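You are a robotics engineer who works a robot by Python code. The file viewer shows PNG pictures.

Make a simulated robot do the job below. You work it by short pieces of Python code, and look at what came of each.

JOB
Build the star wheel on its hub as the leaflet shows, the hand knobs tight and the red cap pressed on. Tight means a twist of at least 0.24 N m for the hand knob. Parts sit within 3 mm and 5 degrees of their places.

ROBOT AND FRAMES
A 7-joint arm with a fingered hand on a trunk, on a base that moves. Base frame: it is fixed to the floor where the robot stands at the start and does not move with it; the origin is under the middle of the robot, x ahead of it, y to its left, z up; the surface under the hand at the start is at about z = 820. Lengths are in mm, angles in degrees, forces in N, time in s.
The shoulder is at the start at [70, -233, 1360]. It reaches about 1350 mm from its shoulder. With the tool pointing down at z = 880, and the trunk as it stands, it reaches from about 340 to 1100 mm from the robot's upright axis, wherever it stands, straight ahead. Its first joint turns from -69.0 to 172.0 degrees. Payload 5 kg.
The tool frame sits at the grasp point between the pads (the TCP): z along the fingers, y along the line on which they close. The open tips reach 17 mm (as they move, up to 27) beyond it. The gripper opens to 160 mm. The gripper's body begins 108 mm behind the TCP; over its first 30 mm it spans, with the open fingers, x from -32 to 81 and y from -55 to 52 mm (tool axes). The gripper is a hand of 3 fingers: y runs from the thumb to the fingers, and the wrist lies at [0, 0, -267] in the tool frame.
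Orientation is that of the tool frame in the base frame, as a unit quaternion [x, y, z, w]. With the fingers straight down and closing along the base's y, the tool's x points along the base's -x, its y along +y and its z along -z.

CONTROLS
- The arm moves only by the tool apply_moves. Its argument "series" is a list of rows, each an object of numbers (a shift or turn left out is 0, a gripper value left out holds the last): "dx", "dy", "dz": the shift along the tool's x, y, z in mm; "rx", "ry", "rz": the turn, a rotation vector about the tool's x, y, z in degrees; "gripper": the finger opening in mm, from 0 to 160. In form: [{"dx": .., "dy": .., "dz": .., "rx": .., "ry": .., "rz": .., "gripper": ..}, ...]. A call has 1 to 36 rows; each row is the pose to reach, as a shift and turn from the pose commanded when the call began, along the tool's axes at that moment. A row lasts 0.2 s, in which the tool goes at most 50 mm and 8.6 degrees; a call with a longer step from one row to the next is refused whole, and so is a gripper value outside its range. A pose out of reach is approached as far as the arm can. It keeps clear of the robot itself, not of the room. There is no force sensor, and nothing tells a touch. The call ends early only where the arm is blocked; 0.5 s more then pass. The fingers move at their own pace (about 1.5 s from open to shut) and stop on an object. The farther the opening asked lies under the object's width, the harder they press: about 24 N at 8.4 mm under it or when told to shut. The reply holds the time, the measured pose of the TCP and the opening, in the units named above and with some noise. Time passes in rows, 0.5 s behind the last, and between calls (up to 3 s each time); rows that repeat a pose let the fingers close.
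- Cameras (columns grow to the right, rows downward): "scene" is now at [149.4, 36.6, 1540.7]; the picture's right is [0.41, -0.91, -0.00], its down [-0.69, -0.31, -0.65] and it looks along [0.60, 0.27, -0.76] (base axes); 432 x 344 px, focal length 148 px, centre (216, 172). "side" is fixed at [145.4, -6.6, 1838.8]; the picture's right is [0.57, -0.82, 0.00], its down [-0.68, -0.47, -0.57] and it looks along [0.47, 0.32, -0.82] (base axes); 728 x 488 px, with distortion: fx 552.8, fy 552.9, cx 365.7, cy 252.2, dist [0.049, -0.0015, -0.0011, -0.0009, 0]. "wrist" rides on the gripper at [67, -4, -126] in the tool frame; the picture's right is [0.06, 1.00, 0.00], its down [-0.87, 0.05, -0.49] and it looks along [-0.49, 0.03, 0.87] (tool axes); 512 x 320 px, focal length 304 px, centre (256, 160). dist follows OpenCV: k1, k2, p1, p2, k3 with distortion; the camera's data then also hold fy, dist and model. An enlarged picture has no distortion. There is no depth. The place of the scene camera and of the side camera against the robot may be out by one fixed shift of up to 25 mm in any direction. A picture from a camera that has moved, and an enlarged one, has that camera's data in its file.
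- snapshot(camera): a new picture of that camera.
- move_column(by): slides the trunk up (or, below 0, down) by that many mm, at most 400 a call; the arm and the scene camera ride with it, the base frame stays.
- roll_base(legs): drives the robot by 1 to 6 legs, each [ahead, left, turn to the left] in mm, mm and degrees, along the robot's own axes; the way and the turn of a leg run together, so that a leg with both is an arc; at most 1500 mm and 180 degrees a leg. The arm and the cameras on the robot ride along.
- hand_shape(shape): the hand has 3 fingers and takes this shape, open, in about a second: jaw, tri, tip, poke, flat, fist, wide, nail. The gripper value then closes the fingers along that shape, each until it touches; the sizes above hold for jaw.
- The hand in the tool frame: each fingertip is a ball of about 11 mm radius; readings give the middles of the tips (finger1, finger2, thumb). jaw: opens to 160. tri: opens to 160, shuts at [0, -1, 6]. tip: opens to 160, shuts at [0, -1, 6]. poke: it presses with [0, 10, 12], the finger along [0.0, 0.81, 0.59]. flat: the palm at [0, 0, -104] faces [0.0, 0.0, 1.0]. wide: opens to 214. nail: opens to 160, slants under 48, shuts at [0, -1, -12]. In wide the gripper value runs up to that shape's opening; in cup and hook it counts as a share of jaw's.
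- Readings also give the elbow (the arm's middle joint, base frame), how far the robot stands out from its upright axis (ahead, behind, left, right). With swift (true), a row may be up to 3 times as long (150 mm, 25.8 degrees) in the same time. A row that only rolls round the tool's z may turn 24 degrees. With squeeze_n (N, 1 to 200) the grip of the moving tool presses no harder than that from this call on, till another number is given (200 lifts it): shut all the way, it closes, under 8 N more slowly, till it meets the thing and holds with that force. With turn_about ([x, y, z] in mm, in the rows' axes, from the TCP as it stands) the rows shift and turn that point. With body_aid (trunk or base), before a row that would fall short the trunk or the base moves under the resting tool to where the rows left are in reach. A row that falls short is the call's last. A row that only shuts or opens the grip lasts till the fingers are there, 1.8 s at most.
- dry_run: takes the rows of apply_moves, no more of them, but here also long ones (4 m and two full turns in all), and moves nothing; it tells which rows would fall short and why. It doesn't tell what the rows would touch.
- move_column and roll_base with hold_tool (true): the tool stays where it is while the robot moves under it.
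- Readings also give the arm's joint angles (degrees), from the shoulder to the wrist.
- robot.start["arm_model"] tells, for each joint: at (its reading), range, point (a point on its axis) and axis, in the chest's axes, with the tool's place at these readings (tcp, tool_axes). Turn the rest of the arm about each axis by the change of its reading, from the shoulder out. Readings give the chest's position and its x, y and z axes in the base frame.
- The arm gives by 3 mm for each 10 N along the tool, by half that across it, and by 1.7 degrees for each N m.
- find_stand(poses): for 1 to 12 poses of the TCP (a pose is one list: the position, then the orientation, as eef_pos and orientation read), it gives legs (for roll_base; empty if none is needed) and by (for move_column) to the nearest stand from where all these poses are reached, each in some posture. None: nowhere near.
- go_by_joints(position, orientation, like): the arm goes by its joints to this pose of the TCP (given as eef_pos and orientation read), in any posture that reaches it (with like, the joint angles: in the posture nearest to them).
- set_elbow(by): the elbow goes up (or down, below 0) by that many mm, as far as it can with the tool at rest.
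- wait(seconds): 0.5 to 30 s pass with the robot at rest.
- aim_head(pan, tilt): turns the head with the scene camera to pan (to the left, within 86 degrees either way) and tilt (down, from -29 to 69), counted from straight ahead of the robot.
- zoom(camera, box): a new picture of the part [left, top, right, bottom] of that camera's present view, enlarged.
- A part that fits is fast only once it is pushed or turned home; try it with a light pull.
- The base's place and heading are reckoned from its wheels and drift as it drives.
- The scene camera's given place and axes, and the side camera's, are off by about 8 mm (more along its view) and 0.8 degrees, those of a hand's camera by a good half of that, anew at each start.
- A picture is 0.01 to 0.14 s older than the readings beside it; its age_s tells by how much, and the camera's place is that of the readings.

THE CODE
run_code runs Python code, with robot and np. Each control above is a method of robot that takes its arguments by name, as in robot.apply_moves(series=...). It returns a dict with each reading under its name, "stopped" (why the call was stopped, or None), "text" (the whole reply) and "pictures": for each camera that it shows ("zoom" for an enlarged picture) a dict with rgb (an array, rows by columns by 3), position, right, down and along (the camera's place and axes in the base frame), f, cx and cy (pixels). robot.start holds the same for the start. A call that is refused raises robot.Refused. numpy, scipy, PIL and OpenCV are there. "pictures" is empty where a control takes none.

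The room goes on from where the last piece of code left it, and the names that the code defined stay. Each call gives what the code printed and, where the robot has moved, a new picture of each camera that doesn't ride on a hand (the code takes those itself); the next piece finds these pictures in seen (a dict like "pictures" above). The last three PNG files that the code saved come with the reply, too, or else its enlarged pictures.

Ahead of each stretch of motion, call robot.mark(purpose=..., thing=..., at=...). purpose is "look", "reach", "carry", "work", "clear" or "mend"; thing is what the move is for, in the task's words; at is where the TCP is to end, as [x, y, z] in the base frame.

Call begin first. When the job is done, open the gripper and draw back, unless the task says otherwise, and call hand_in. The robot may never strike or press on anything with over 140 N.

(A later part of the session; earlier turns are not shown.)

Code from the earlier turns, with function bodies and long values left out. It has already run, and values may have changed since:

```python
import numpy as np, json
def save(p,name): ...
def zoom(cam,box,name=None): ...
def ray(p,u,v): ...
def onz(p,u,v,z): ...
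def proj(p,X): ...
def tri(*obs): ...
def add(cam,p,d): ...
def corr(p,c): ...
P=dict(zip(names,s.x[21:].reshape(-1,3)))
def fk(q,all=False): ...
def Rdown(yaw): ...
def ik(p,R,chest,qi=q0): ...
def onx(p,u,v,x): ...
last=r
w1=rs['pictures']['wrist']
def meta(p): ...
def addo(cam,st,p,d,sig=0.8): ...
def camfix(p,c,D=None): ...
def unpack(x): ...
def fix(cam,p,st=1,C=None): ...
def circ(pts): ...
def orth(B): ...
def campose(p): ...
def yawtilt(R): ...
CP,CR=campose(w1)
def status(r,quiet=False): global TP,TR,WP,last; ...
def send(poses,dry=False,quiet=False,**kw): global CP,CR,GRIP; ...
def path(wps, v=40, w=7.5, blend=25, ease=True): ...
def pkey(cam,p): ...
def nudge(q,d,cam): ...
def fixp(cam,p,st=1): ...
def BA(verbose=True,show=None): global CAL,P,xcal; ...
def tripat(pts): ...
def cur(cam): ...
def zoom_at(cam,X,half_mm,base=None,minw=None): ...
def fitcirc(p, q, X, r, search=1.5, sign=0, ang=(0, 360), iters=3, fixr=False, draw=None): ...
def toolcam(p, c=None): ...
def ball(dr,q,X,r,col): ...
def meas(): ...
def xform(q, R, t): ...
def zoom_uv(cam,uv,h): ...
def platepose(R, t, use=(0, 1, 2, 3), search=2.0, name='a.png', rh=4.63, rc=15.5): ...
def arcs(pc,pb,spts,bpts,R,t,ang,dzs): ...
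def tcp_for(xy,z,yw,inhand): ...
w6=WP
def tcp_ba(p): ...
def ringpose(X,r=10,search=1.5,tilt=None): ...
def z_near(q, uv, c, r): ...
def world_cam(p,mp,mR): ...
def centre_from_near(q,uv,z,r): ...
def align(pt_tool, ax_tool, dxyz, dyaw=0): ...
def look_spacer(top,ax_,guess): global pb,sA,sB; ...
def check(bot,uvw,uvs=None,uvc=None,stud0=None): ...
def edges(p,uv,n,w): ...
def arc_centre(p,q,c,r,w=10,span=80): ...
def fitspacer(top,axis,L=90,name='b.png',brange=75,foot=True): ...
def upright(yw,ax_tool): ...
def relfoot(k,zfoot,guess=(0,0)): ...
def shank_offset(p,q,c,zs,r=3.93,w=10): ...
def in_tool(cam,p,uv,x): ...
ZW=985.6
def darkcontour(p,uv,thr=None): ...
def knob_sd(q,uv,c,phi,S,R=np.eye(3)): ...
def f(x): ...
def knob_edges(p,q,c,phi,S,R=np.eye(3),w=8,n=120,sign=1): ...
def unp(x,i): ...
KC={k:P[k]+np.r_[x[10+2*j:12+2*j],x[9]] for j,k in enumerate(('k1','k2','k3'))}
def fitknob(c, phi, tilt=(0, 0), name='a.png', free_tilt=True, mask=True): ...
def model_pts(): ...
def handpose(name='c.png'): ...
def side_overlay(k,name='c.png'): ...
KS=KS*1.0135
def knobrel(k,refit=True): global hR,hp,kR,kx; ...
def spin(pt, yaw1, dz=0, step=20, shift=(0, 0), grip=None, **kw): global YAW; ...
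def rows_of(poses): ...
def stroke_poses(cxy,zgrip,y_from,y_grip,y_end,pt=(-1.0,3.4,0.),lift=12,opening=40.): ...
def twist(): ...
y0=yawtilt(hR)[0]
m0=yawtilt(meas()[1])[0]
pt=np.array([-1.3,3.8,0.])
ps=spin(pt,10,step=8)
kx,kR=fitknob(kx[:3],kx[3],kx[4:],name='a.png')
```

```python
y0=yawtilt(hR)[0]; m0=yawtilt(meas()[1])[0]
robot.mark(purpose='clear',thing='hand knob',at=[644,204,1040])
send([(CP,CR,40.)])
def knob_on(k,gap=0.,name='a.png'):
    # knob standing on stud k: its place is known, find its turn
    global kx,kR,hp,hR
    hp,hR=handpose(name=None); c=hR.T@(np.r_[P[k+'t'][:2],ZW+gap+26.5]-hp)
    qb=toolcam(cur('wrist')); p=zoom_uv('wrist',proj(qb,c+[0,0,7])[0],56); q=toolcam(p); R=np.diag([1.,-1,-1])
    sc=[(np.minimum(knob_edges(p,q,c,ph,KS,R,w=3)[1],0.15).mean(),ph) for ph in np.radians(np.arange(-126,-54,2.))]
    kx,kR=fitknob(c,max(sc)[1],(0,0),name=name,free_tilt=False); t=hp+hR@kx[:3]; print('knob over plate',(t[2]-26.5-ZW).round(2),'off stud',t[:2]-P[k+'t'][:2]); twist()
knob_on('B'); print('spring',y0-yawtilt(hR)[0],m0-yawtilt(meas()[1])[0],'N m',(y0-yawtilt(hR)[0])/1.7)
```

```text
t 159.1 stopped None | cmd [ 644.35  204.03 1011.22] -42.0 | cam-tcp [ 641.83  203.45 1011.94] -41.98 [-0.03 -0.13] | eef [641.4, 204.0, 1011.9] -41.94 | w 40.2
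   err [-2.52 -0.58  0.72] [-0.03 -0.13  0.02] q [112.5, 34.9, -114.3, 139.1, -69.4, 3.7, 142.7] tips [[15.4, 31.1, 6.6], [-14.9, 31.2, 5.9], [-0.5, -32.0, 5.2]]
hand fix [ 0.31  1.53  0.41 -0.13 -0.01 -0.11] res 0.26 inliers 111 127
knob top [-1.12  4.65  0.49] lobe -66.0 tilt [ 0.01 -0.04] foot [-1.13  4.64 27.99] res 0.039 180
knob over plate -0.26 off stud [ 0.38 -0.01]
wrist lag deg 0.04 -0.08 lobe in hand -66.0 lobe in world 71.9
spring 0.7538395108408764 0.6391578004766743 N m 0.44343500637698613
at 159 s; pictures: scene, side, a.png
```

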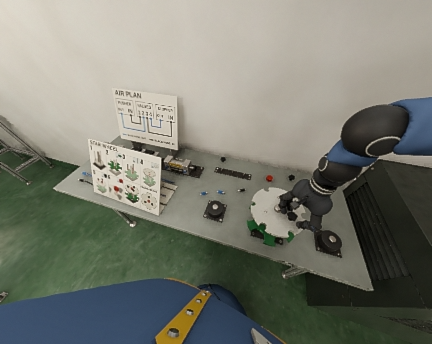

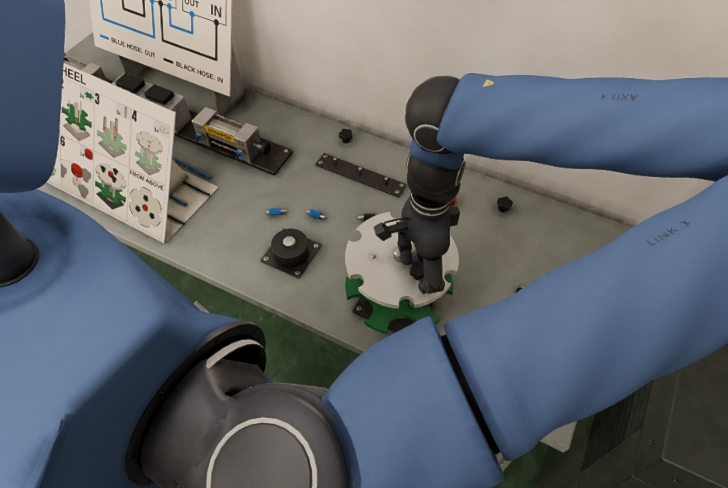

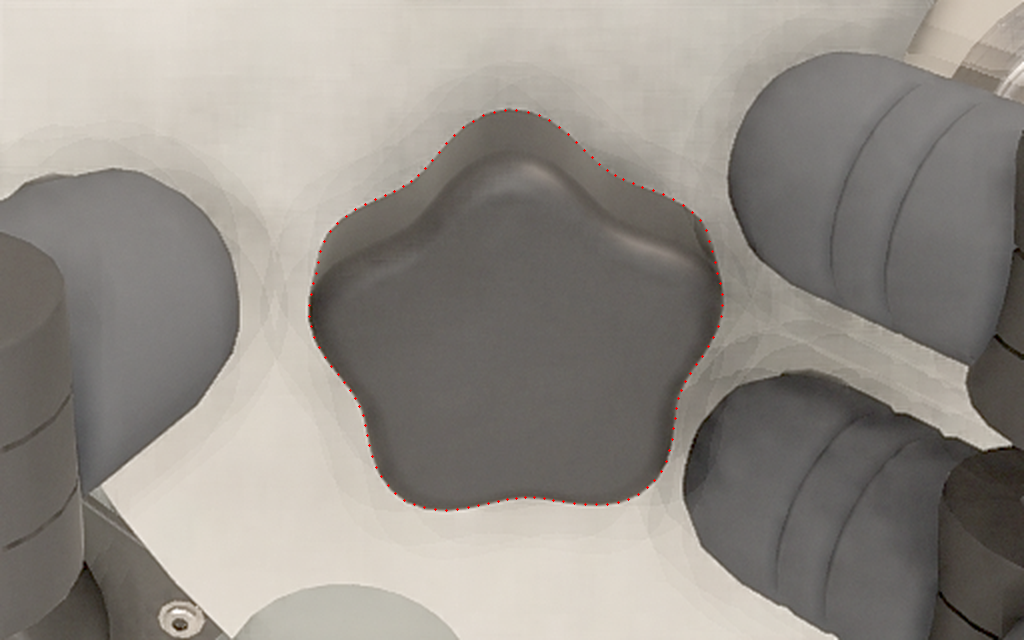

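```python
q=fixp('wrist',w6); W1=[onz(q,*uv,820) for uv in [(60,115),(180,240),(255,318)]]; q=fixp('wrist',w1); W1+=[onz(q,*uv,820) for uv in [(100,187),(250,179),(395,171)]]
W1=np.array(W1); print(W1); cw=np.polyfit(W1[:,1],W1[:,0],1); print(cw,[(k,(np.polyval(cw,KC[k][1])-KC[k][0]).round(1)) for k in KC])
yw=0.7; off=np.array([-3.0,1.8,0])
t1=tcp_for(KC['k2'],847,yw,[-1.0,3.4])-off
pl=path([(CP+[0,0,24],CR,None,14),(CP+[60,-4,42],-35,48),(CP+[200,-12,15],-15,54),(t1+[-22,0,85],-2,56),(t1+[0,0,35],yw,56,30),(t1,yw,56,16)])
send(pl,dry=True)
```

```text
[[1092.2   421.17  820.  ]
 [1057.63  592.45  820.  ]
 [1024.41  756.35  820.  ]
 [1121.86  -45.15  820.  ]
 [1085.45  252.71  820.  ]
 [1050.81  531.03  820.  ]]
[  -0.12 1120.46] [('k1', np.float64(207.0)), ('k2', np.float64(91.8)), ('k3', np.float64(66.1))]
17 every row is in reach
fingertips at the last pose, as now bent (base frame): [[991.0, 211.0, 842.0], [1021.0, 212.0, 843.0], [1007.0, 148.0, 844.0]]
at 159 s; pictures: scene, side
```

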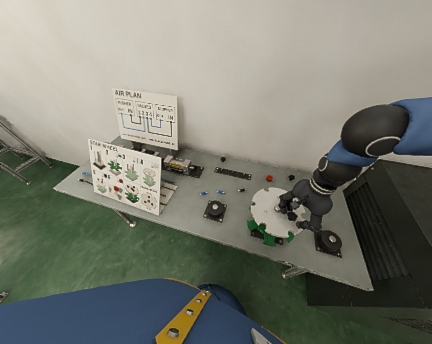

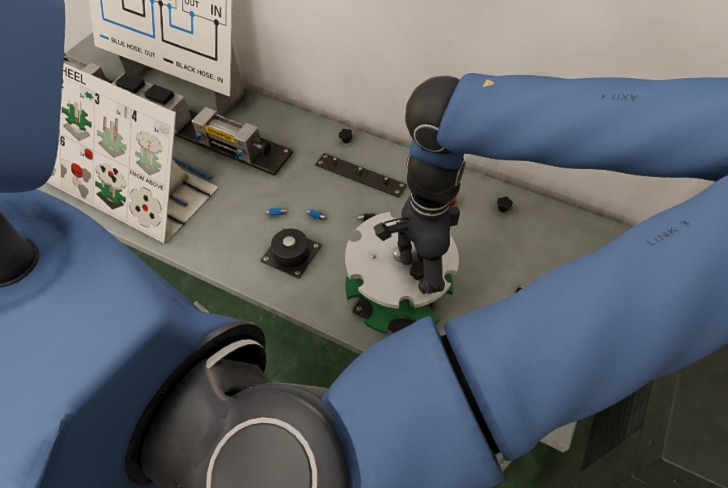

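```python
robot.mark(purpose='reach',thing='hand knob',at=[1006,181,847])
send(pl); save(WP,'b.png')
kx,kR=fitknob([-1,3.4,0.3],np.radians(-94),free_tilt=False)
```

```text
t 163.0 stopped None | cmd [1009.3   179.28  847.  ] 0.7 | cam-tcp [1006.67  181.51  849.95] 0.55 [-0.02  0.04] | eef [1006.7, 182.0, 849.2] 0.69 | w 54.9
   err [-2.63  2.23  2.95] [-0.02  0.04 -0.15] q [99.3, 22.3, -126.0, 82.9, -58.7, 12.0, 60.5] tips [[15.4, 37.2, 6.4], [-14.7, 38.3, 5.8], [0.0, -39.3, 4.9]]
knob top [-2.12  2.11  3.03] lobe -93.9 tilt [0.05 0.46] foot [-1.9   2.08 30.53] res 0.047 180
at 163 s; pictures: scene, side, b.png, a.png
```

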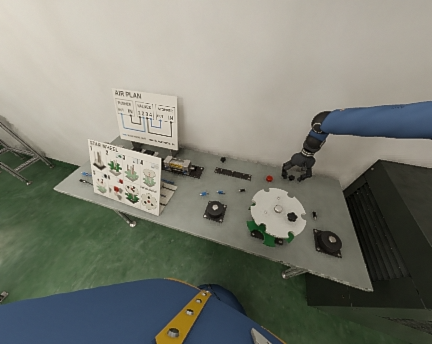

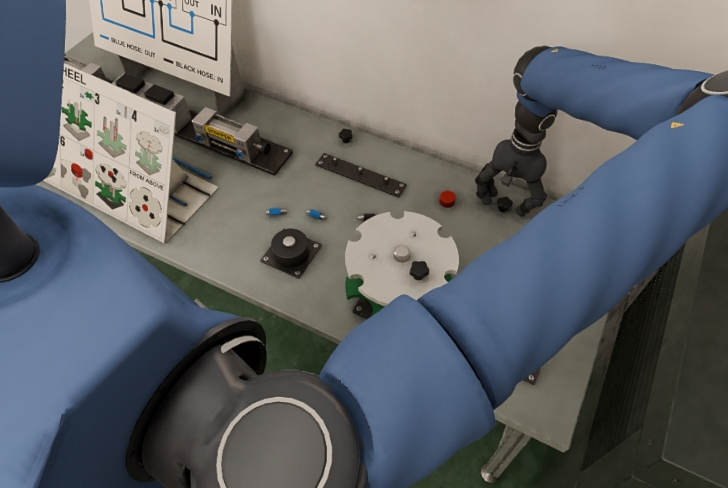

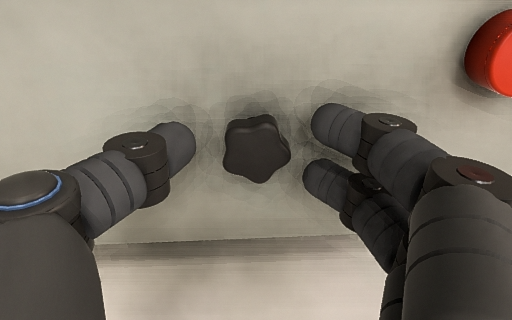

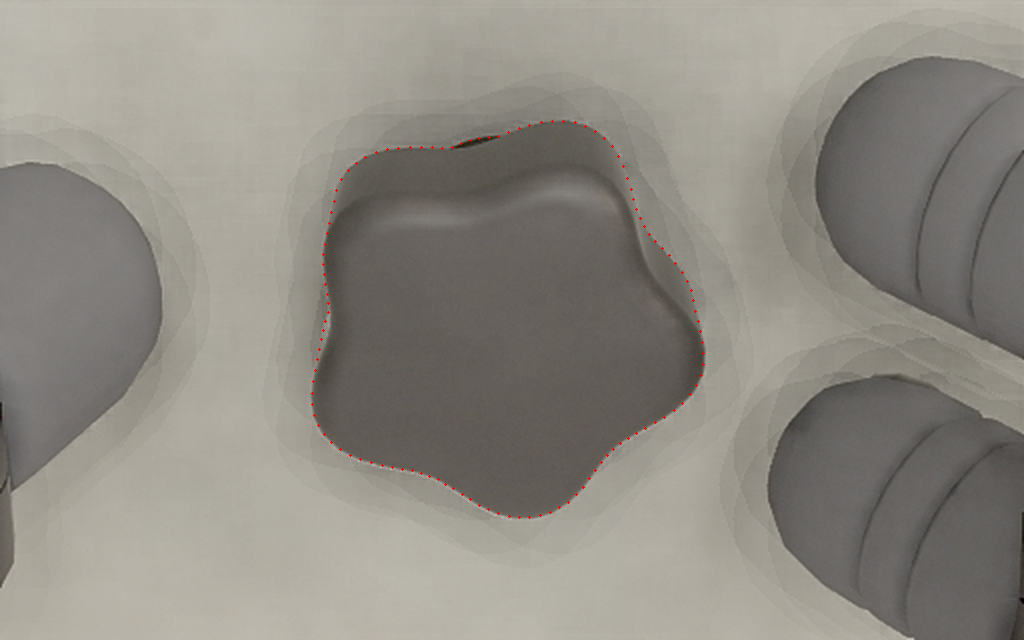

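```python
c0=CP+CR@np.array([-1.0,-1.2,2.8])
send([(c0,CR,44.),(c0,CR,32.),(c0,CR,0.)],squeeze_n=18)
kx,kR=fitknob([-1.1,3.3,0.2],np.radians(-94),free_tilt=False); print(last['gripper_width'])
assert 23<last['gripper_width']<30 and abs(kx[2])<2.5
yw=150; off=np.array([-2.2,1.8,1.4]); foot=kx[:3]+[0,0,26.5]
hov=np.r_[P['Ct'][:2],996.0+4.5]-Rdown(yw)@foot-off
pl=path([(CP+[-8,2,40],4,None,22),(CP+[-70,18,150],45),(hov+[100,-25,25],100),(hov+[8,-2,14],yw-3,None,30),(hov,yw,None,7)],w=8.3)
robot.mark(purpose='carry',thing='hand knob',at=[720,266,1018])
send(pl); YAW=150.; save(WP,'b.png')
d=knobrel('C'); side_overlay('C')
```

```text
t 164.7 stopped None | cmd [1010.31  178.09  844.2 ] 0.7 | cam-tcp [1008.18  180.01  844.88] 0.71 [ 0.13 -0.06] | eef [1007.8, 180.1, 845.9] 0.69 | w 26.5
   err [-2.14  1.92  0.68] [ 0.13 -0.06  0.01] q [99.0, 22.3, -126.1, 82.7, -58.5, 11.9, 60.3] tips [[13.8, 22.3, 6.2], [-15.0, 25.0, 5.8], [-0.2, -22.7, 4.4]]
knob top [-2.04  4.15 -1.07] lobe -94.2 tilt [1.64 1.09] foot [-1.52  3.36 26.42] res 0.069 180
26.5
t 169.8 stopped None | cmd [ 724.46  264.25 1024.53] 150.0 | cam-tcp [ 721.01  265.94 1025.45] 150.08 [0.19 0.24] | eef [721.8, 264.8, 1026.0] 150.2 | w 23.9
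   err [-3.45  1.69  0.92] [0.19 0.24 0.08] q [123.1, 22.8, -127.3, 127.7, -54.1, 11.0, -51.9] tips [[14.7, 20.0, 5.9], [-15.0, 25.0, 5.8], [-0.2, -22.7, 4.4]]
knob top [-1.4   4.99 -1.41] lobe -94.3 tilt [1.23 0.55] foot [-1.13  4.4  26.08] res 0.059 164
hand fix [ 0.6   0.42 -0.17 -0.07  0.08 -0.19] res 0.26 inliers 179 226
foot minus stud top [ 0.27 -0.9   4.45] foot over plate 14.88 knob tilt [-0.85 -0.88]
at 170 s; pictures: scene, side, a.png, b.png, c.png
```

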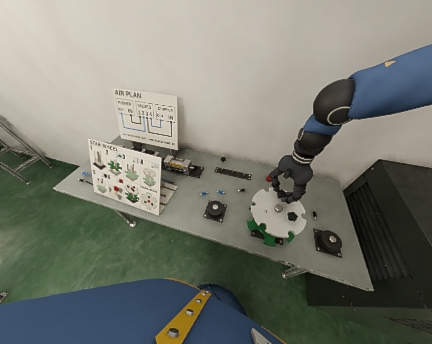

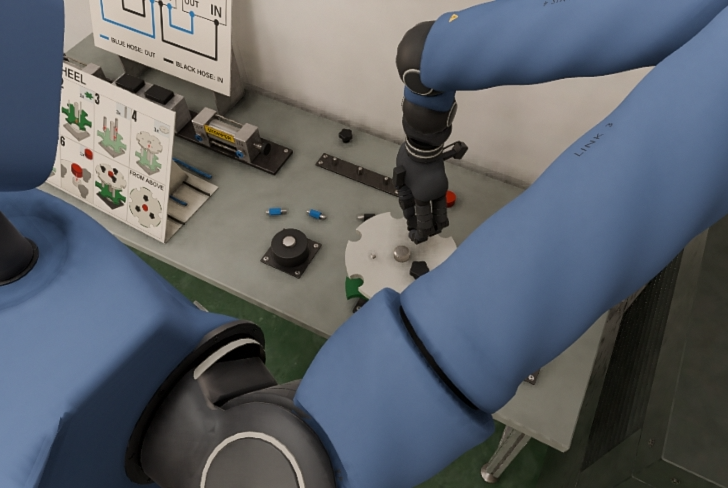

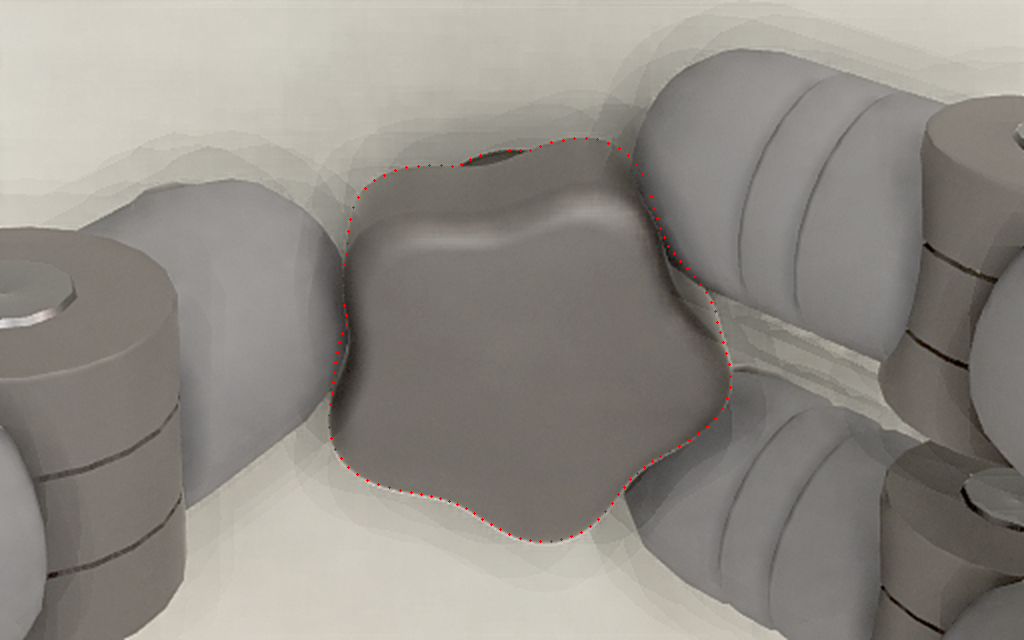

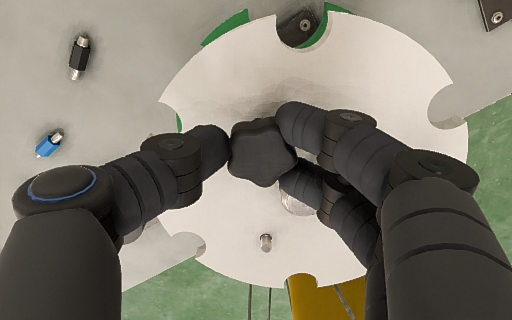

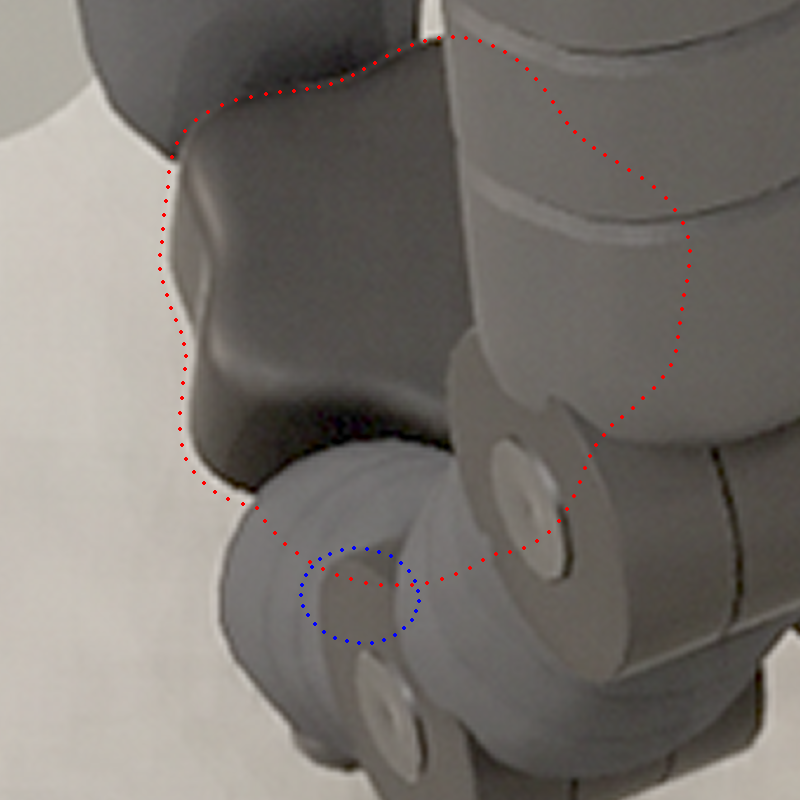

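```python
send(path([(CP+[-0.45,1.15,-3.7],CR,None,2)],ease=False))
d=knobrel('C'); side_overlay('C')
```

```text
t 170.6 stopped None | cmd [ 724.01  265.4  1020.83] 150.0 | cam-tcp [ 721.82  267.48 1021.17] 149.97 [0.07 0.12] | eef [720.7, 266.8, 1022.2] 150.09 | w 23.9
   err [-2.2   2.08  0.33] [ 0.07  0.12 -0.03] q [122.7, 22.5, -127.3, 127.7, -54.0, 10.5, -51.7] tips [[14.7, 20.0, 5.9], [-15.0, 25.0, 5.8], [-0.2, -22.7, 4.4]]
knob top [-1.35  5.01 -1.42] lobe -94.3 tilt [1.15 0.48] foot [-1.12  4.46 26.08] res 0.047 165
hand fix [-0.17  0.17 -0.52 -0.03  0.1  -0.09] res 0.28 inliers 173 223
foot minus stud top [-0.64  0.55  0.06] foot over plate 10.49 knob tilt [-0.79 -0.82]
at 171 s; pictures: scene, side, c.png
```

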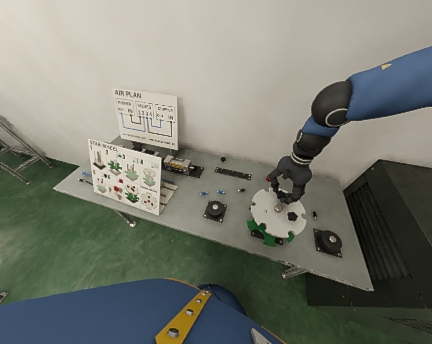

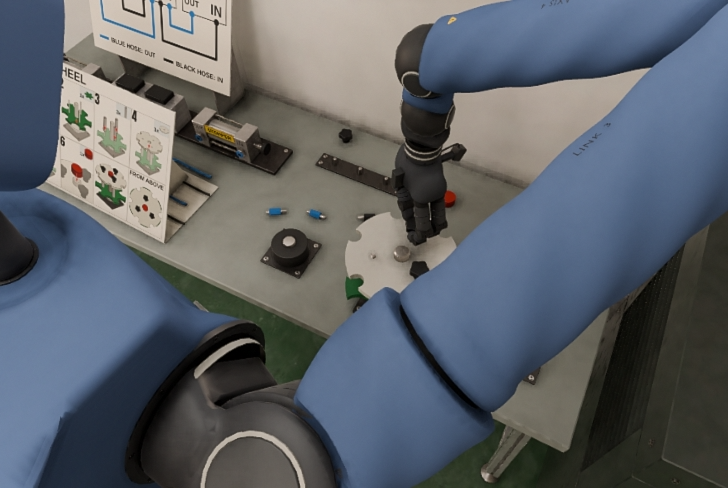

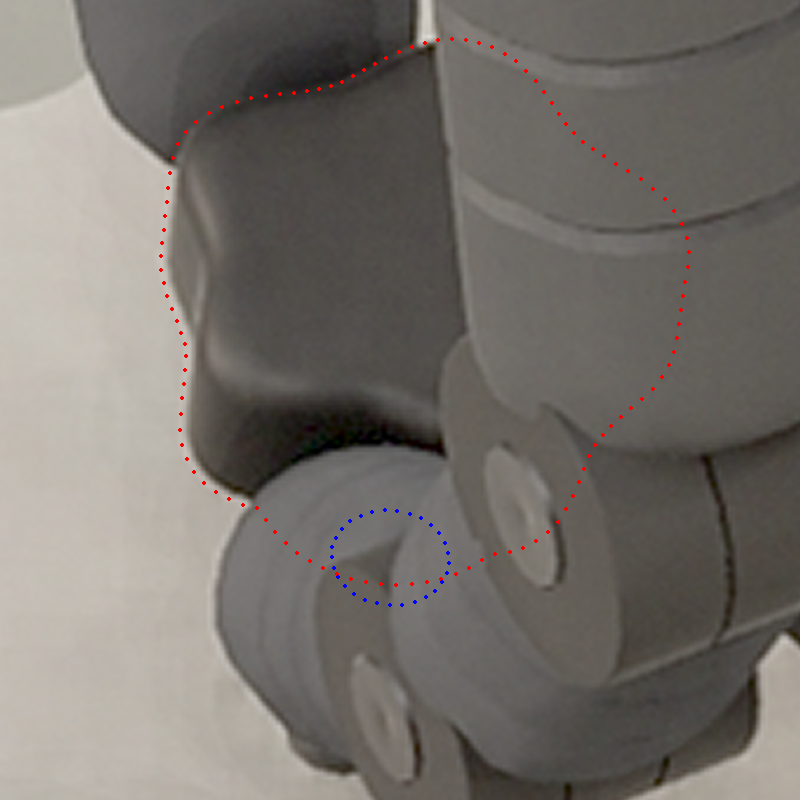

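```python
send(path([(CP+[0.4,-0.3,-1.5],CR,None,1.5),(CP+[0.4,-0.3,-6.8],CR,None,2)],ease=False))
d=knobrel('C')
```

```text
t 171.8 stopped None | cmd [ 724.41  265.1  1014.03] 150.0 | cam-tcp [ 720.65  267.25 1017.28] 149.97 [0.14 0.29] | eef [720.5, 266.6, 1016.5] 150.09 | w 25.0
   err [-3.76  2.15  3.25] [ 0.14  0.29 -0.03] q [122.1, 22.4, -127.5, 127.5, -54.0, 10.1, -51.9] tips [[15.7, 19.1, 5.1], [-15.0, 25.0, 5.8], [-0.2, -22.7, 4.4]]
knob top [-1.48  4.53 -1.88] lobe -94.5 tilt [0.07 1.12] foot [-0.94  4.49 25.61] res 0.056 163
hand fix [ 0.76  0.12 -1.23 -0.12 -0.   -0.08] res 0.3 inliers 178 223
foot minus stud top [-0.3   0.16 -4.97] foot over plate 5.46 knob tilt [-0.7   0.51]
at 172 s; pictures: scene, side, 714_zoom.png, 715_zoom.png, 716_zoom.png
```

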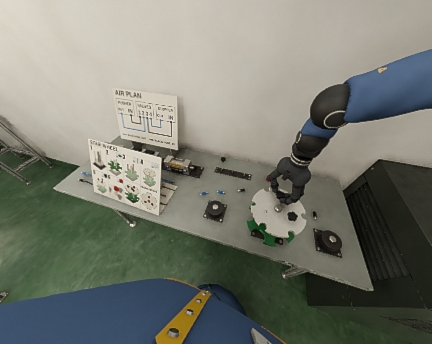

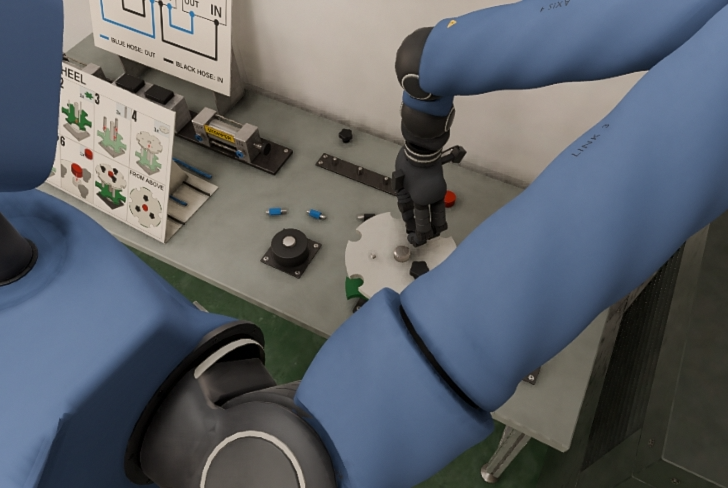

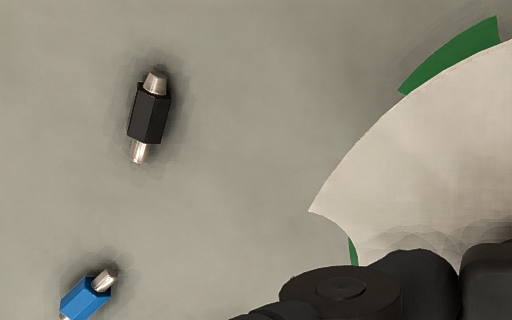

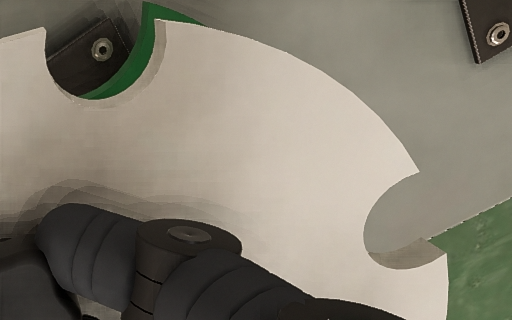

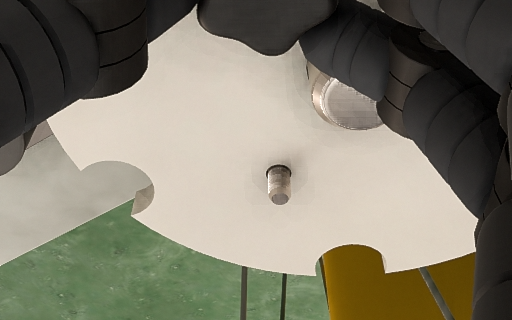

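```python
robot.mark(purpose='work',thing='hand knob',at=[716,262,1012])
pt=np.array([-1.3,4.5,0.]); cxy=(CP+CR@pt)[:2]; print(cxy-P['Ct'][:2])
send(spin(pt,-66,dz=-0.6,step=21)); YAW=-66.
def knobchk(k):
    global kx,kR,hp,hR
    kx,kR=fitknob(kx[:3],kx[3],(0,0),name='a.png',free_tilt=False); hp,hR=handpose(name=None); t=hp+hR@kx[:3]
    print('knob over plate',(t[2]-26.5-ZW).round(2),'off stud',t[:2]-P[k+'t'][:2]); twist()
knobchk('C')
```

```text
[ 2.62 -1.62]
t 174.5 stopped None | cmd [ 716.4   261.21 1013.43] -66.0 | cam-tcp [ 713.97  262.64 1014.88] -66.13 [ 0.3  -0.17] | eef [714.1, 262.1, 1015.5] -66.08 | w 24.2
   err [-2.43  1.43  1.44] [ 0.3  -0.17 -0.13] q [113.9, 27.6, -116.5, 128.3, -65.4, 7.2, 163.3] tips [[15.2, 19.2, 6.0], [-14.8, 23.7, 6.1], [-0.2, -22.7, 4.4]]
knob top [-1.47  4.51 -1.47] lobe -94.1 tilt [-0.32  1.04] foot [-0.98  4.66 26.03] res 0.065 169
hand fix [-0.2   0.56 -0.25 -0.3   0.11 -0.17] res 0.32 inliers 112 154
knob over plate 4.31 off stud [ 0.13 -0.09]
wrist lag deg -0.1 -0.27 lobe in hand -94.1 lobe in world 19.6
at 174 s; pictures: scene, side, a.png
```

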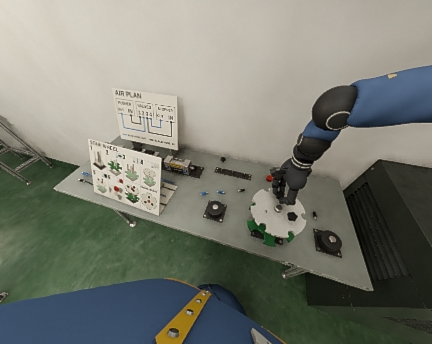

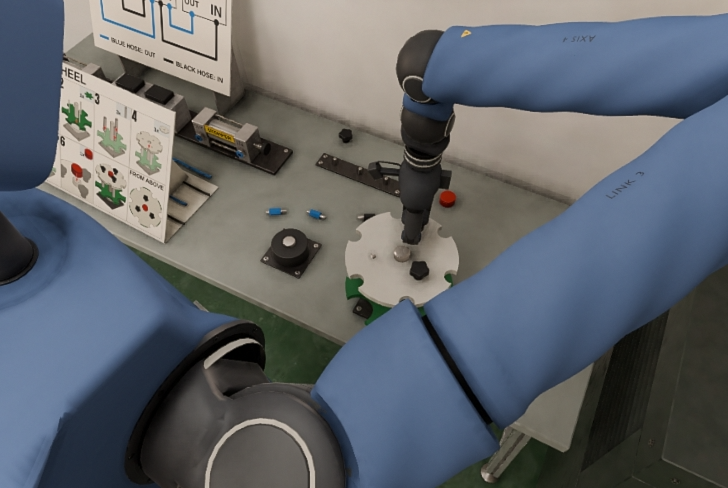

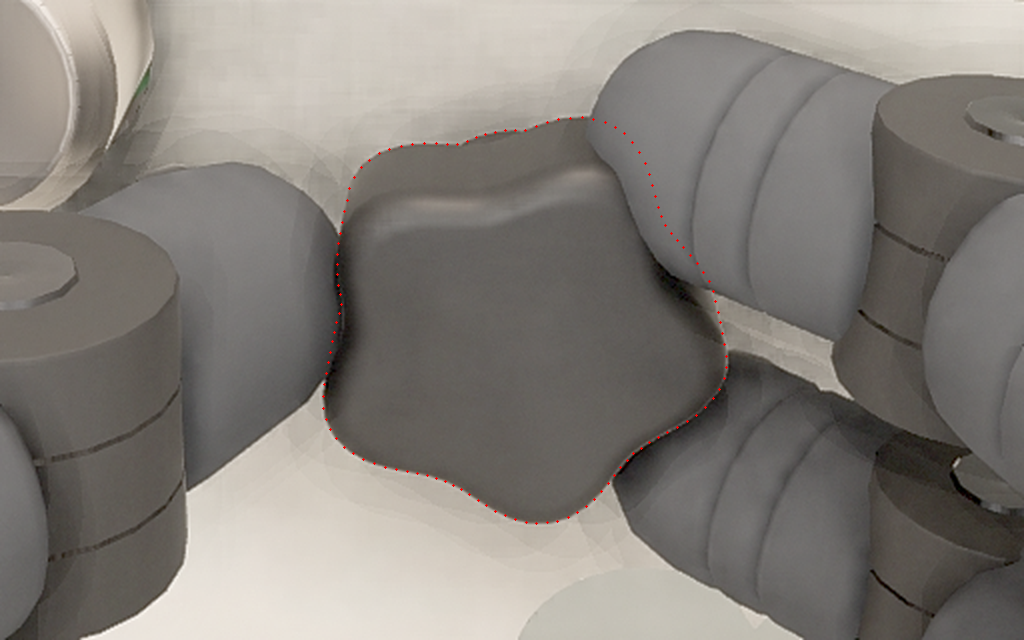

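```python
def run_strokes(k,zs,y0,y1):
    global kx
    for z in zs:
        r=send(stroke_poses(cxy,z,y1,y0,y1),squeeze_n=16,quiet=True)
        mp,mR=meas(); print('w',r['gripper_width'],'err',mp-CP,'q7',r['joint angles'][6])
        kx[:4]=[-1.2,3.6,0,np.radians(-94)]; knobchk(k)
        if r['stopped'] or not 21<r['gripper_width']<31 or abs(np.degrees(kx[3])+94)>5 or np.linalg.norm(mp-CP)>7: print('check'); break
run_strokes('C',[1015.3,1014.4,1013.5,1012.7],222,-66)
```

```text
w 24.5 err [-3.21  1.12  1.76] q7 162.9
knob top [-1.23  3.64 -0.57] lobe -92.1 tilt [-0.04  0.99] foot [-0.75  3.66 26.93] res 0.059 180
hand fix [ 0.46  0.54 -0.95 -0.34  0.14 -0.03] res 0.3 inliers 130 155
knob over plate 3.27 off stud [ 0.17 -0.09]
wrist lag deg -0.1 -0.13 lobe in hand -92.1 lobe in world 21.8
w 25.5 err [-2.87  2.46  1.71] q7 163.1
knob top [-2.65  3.2  -0.12] lobe -91.0 tilt [0.04 0.67] foot [-2.32  3.18 27.38] res 0.059 180
hand fix [ 0.01  0.62 -0.64 -0.31  0.15  0.07] res 0.26 inliers 124 155
knob over plate 2.18 off stud [ 0.23 -0.15]
wrist lag deg -0.42 -0.35 lobe in hand -91.0 lobe in world 22.7
w 27.9 err [-3.49  1.73  0.49] q7 163.1
knob top [-1.87  3.25 -0.44] lobe -90.3 tilt [0.01 1.06] foot [-1.36  3.25 27.06] res 0.069 180
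hand fix [ 0.86  0.58  0.19 -0.31  0.11 -0.11] res 0.29 inliers 116 151
knob over plate 1.21 off stud [ 0.2 -0.2]
wrist lag deg -0.4 -0.5 lobe in hand -90.3 lobe in world 23.2
w 26.8 err [-4.24  2.29  1.16] q7 162.9
knob top [-2.8   3.23 -0.13] lobe -77.8 tilt [ 0.02 -0.01] foot [-2.8   3.22 27.37] res 0.067 180
hand fix [ 1.31  0.9  -0.57 -0.36  0.09 -0.15] res 0.3 inliers 120 153
knob over plate -0.01 off stud [ 0.25 -0.18]
wrist lag deg -0.31 -0.46 lobe in hand -77.8 lobe in world 35.7
check
at 210 s; pictures: scene, side, a.png
```

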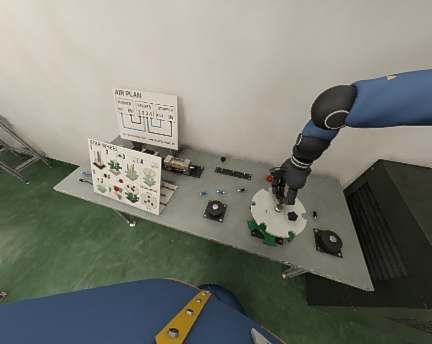

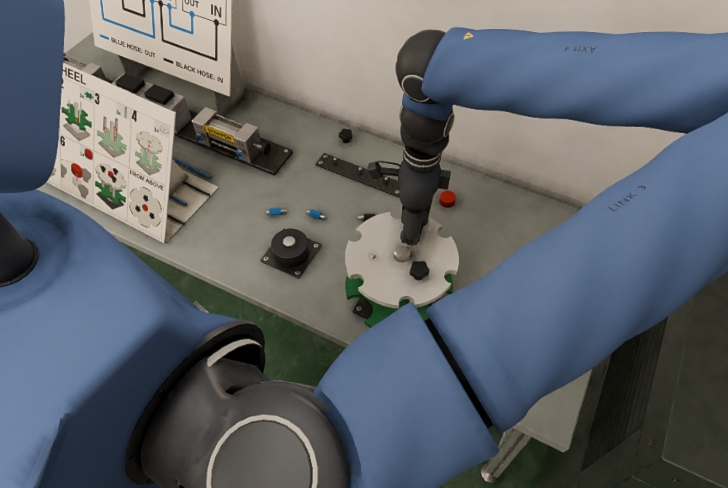

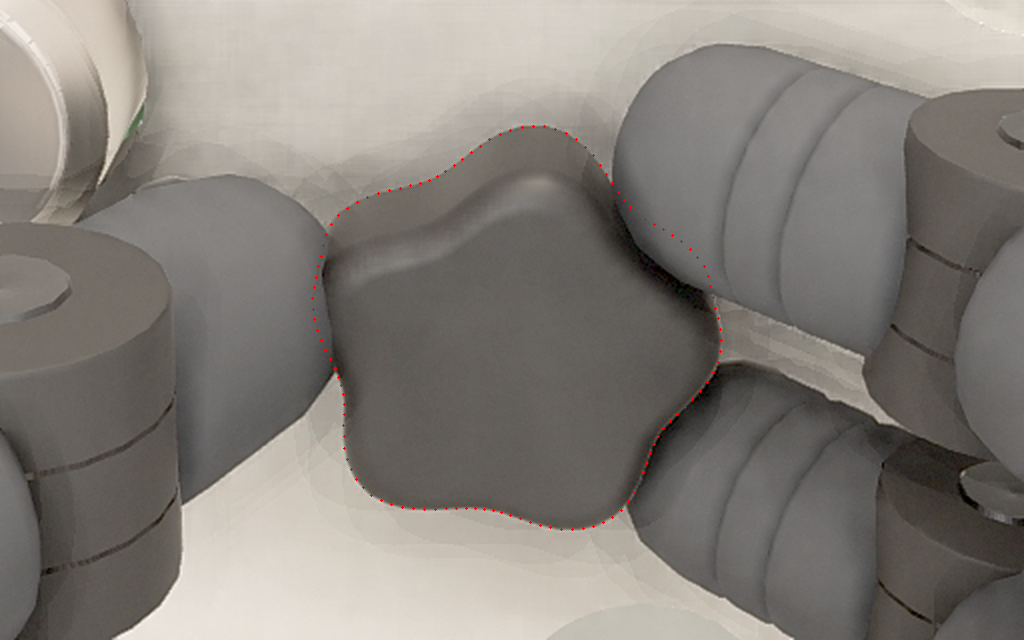

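```python
send(stroke_poses(cxy,1011.9,-66,164,94),squeeze_n=40); YAW=94.; pt=np.array([-1.0,3.4,0.])
def knobchk(k,gap=0):
    global kx,kR,hp,hR
    hp,hR=handpose(name=None); c=hR.T@(np.r_[P[k+'t'][:2],ZW+gap+26.5]-hp)
    qb=toolcam(cur('wrist')); p=zoom_uv('wrist',proj(qb,c+[0,0,7])[0],56); q=toolcam(p); R=np.diag([1.,-1,-1])
    sc=[(np.minimum(knob_edges(p,q,c,ph,KS,R,w=3)[1],0.15).mean(),ph) for ph in np.radians(np.arange(-112,-40,2.))]
    kx,kR=fitknob(c,max(sc)[1],(0,0),name='a.png',free_tilt=False); t=hp+hR@kx[:3]; print('knob over plate',(t[2]-26.5-ZW).round(2),'off stud',t[:2]-P[k+'t'][:2]); twist()
knobchk('C')
```

```text
t 215.7 stopped None | cmd [ 724.5   261.09 1011.36] 94.0 | cam-tcp [ 721.19  263.24 1012.54] 93.88 [0.25 0.36] | eef [722.5, 261.9, 1012.3] 93.89 | w 27.9
   err [-3.3   2.14  1.19] [ 0.25  0.36 -0.12] q [116.3, 26.3, -120.1, 127.1, -62.1, 8.6, 2.6] tips [[15.0, 20.0, 5.1], [-14.3, 24.3, 7.0], [-0.3, -21.9, 3.5]]
hand fix [ 0.32 -0.75 -0.26 -0.19 -0.06 -0.13] res 0.16 inliers 103 113
knob top [-2.62  4.17 -0.29] lobe -91.5 tilt [ 1.21 -0.01] foot [-2.62  3.59 27.2 ] res 0.08 180
knob over plate 0.38 off stud [-0.59  0.68]
wrist lag deg -0.12 -0.25 lobe in hand -91.5 lobe in world 38.3
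at 216 s; pictures: scene, side, a.png
```

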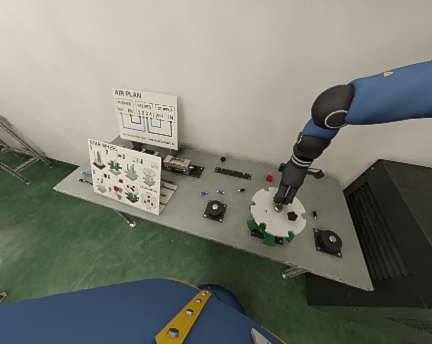

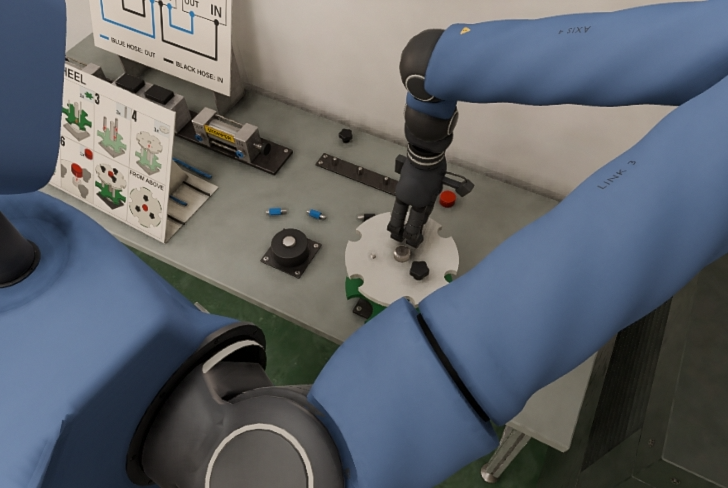

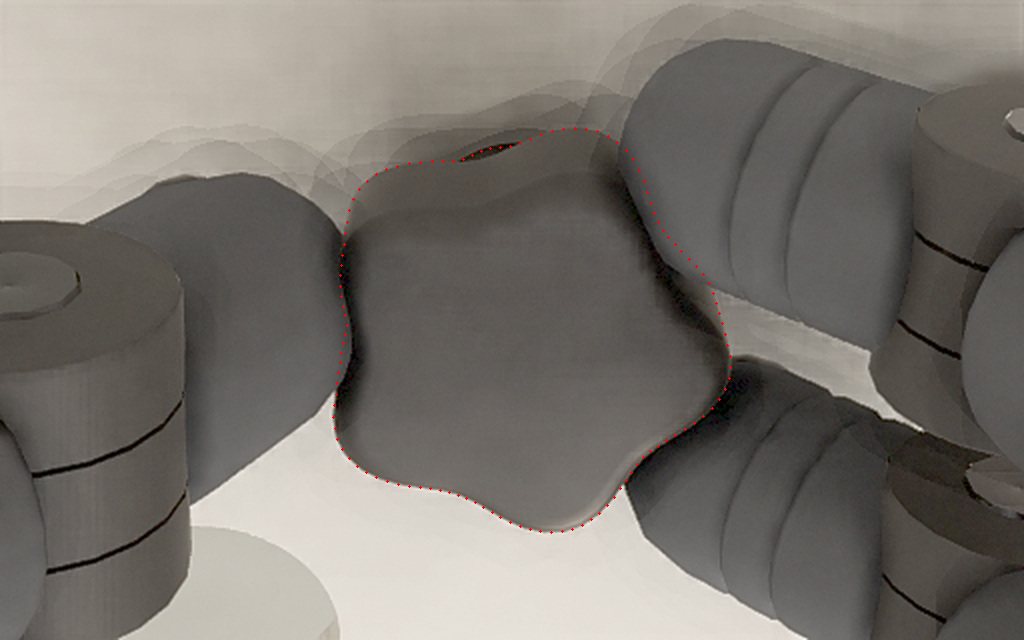

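```python
pt=np.array([-1.6,3.8,0.])
send(spin(pt,-21,dz=-0.3,step=15)); YAW=-21.
knobchk('C')
```

```text
t 217.7 stopped None | cmd [ 717.74  259.45 1011.06] -21.0 | cam-tcp [ 715.21  260.64 1011.47] -20.92 [0.19 0.06] | eef [715.4, 260.9, 1012.6] -20.98 | w 27.5
   err [-2.54  1.19  0.41] [0.19 0.06 0.08] q [112.0, 28.5, -114.3, 128.0, -67.8, 7.0, 117.5] tips [[15.1, 20.0, 4.8], [-15.4, 23.7, 5.3], [-0.3, -21.9, 3.5]]
hand fix [-0.42  0.59  0.04 -0.08  0.   -0.16] res 0.2 inliers 114 137
knob top [-2.86  3.51 -0.21] lobe -88.5 tilt [0.07 0.89] foot [-2.44  3.48 27.28] res 0.068 180
knob over plate 0.18 off stud [0.4  0.13]
wrist lag deg 0.05 -0.11 lobe in hand -88.5 lobe in world 70.4
at 218 s; pictures: scene, side, a.png
```

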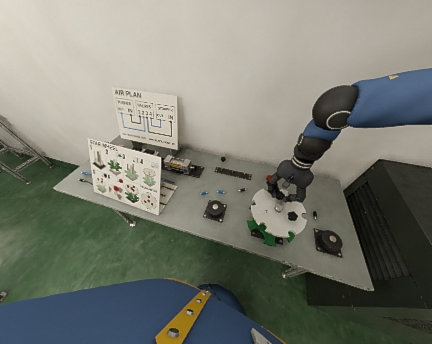

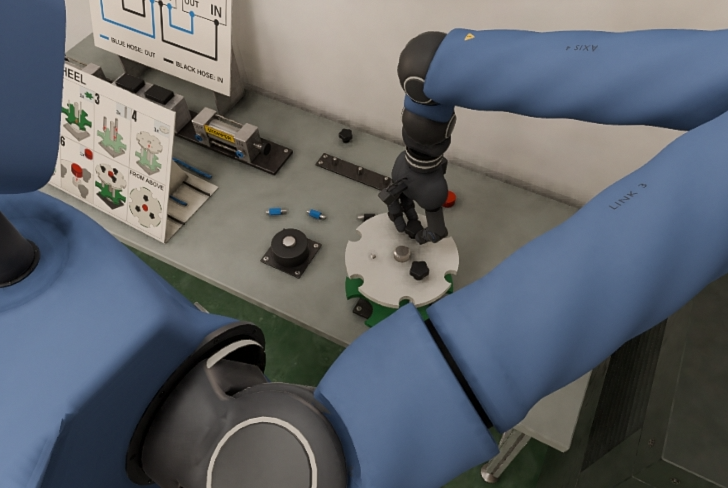

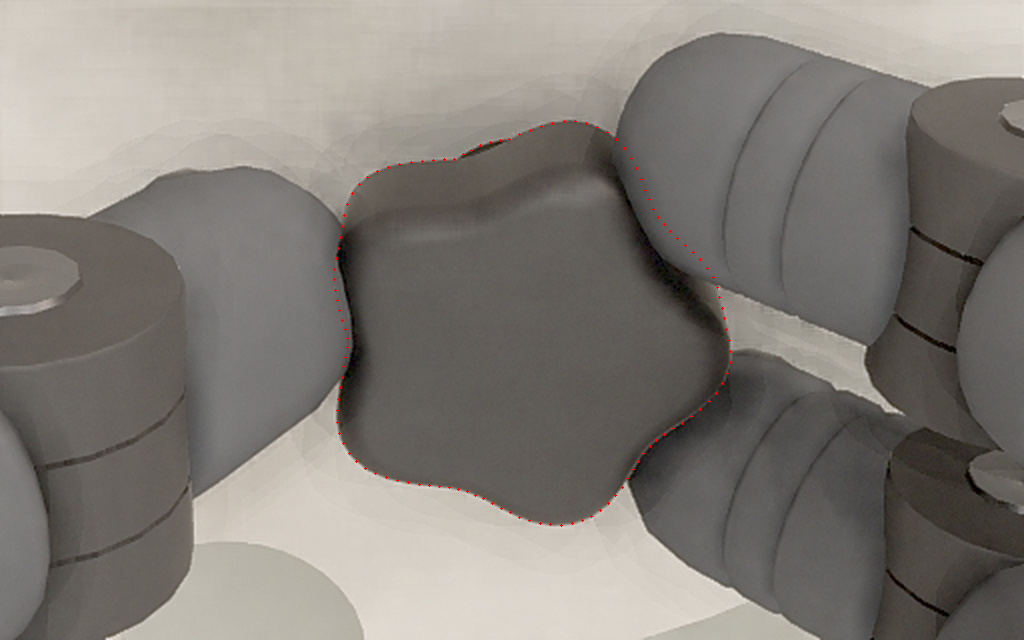

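```python
send(spin(pt,-71,dz=-0.2,step=10)); YAW=-71.
knobchk('C')
```

```text
t 219.2 stopped None | cmd [ 716.48  262.7  1010.86] -71.0 | cam-tcp [ 713.75  264.97 1013.08] -70.51 [ 0.39 -0.01] | eef [713.7, 266.0, 1013.7] -70.46 | w 27.1
   err [-2.73  2.27  2.22] [ 0.39 -0.01  0.49] q [110.4, 28.8, -112.4, 128.1, -69.3, 6.3, 167.2] tips [[14.8, 19.7, 5.9], [-14.8, 24.8, 6.2], [-0.3, -21.9, 3.5]]
hand fix [ 0.04  0.32 -1.27 -0.38  0.09 -0.11] res 0.33 inliers 114 152
knob top [-3.91  3.93  0.38] lobe -79.7 tilt [1.28 0.03] foot [-3.9   3.31 27.87] res 0.07 177
knob over plate -0.36 off stud [ 0.34 -0.06]
wrist lag deg 0.51 0.4 lobe in hand -79.7 lobe in world 29.7
at 219 s; pictures: scene, side, a.png
```

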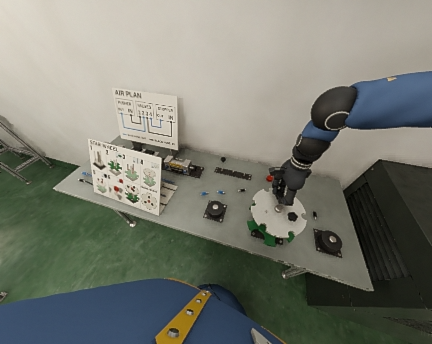

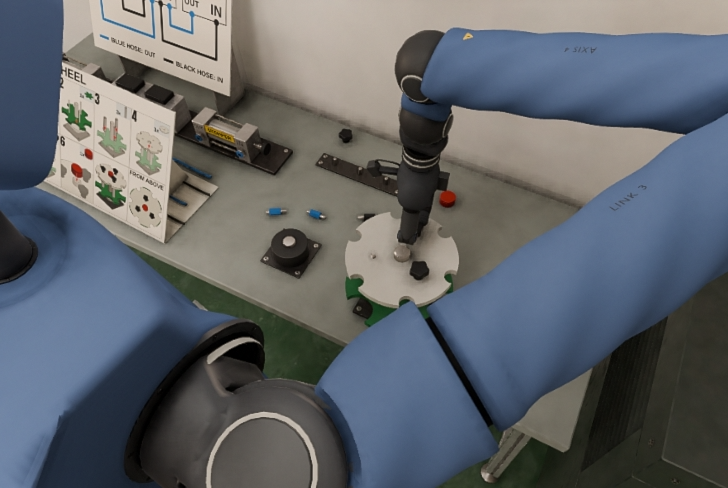

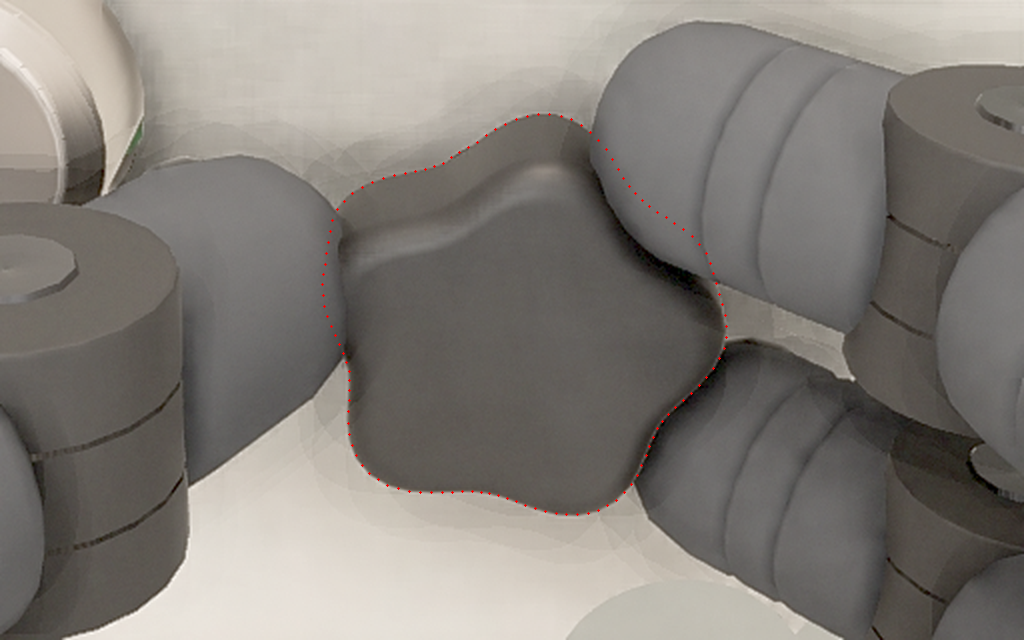

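```python
def release_read(k):
    y0=yawtilt(hR)[0]; m0=yawtilt(meas()[1])[0]; j0=last['joint angles'][6]; h0=hp.copy()
    robot.mark(purpose='clear',thing='hand knob',at=[float(CP[0]),float(CP[1]),1040])
    send([(CP,CR,40.)]); knobchk(k)
    print('spring',round(y0-yawtilt(hR)[0],2),round(m0-yawtilt(meas()[1])[0],2),round(last['joint angles'][6]-j0,2),'N m',round((y0-yawtilt(hR)[0])/1.7,2),'shift',hp-h0)
release_read('C')
```

```text
t 220.7 stopped None | cmd [ 716.48  262.7  1010.86] -71.0 | cam-tcp [ 714.4   262.17 1013.76] -70.99 [0.22 0.01] | eef [715.3, 263.1, 1013.3] -71.04 | w 38.6
   err [-2.08 -0.54  2.91] [0.22 0.01 0.01] q [110.5, 28.8, -112.4, 128.0, -69.4, 6.4, 167.6] tips [[14.6, 30.4, 5.8], [-14.2, 29.6, 5.6], [-0.6, -28.4, 3.7]]
hand fix [ 0.42  1.32 -0.23 -0.27 -0.01 -0.11] res 0.28 inliers 121 152
knob top [-1.72  2.8   1.7 ] lobe -78.1 tilt [ 0.03 -0.04] foot [-1.74  2.78 29.2 ] res 0.039 180
knob over plate -0.49 off stud [ 0.05 -0.25]
wrist lag deg -0.01 -0.12 lobe in hand -78.1 lobe in world 30.8
spring 0.53 0.53 0.4 N m 0.31 shift [ 1.5  -1.85  1.18]
at 221 s; pictures: scene, side, a.png
```

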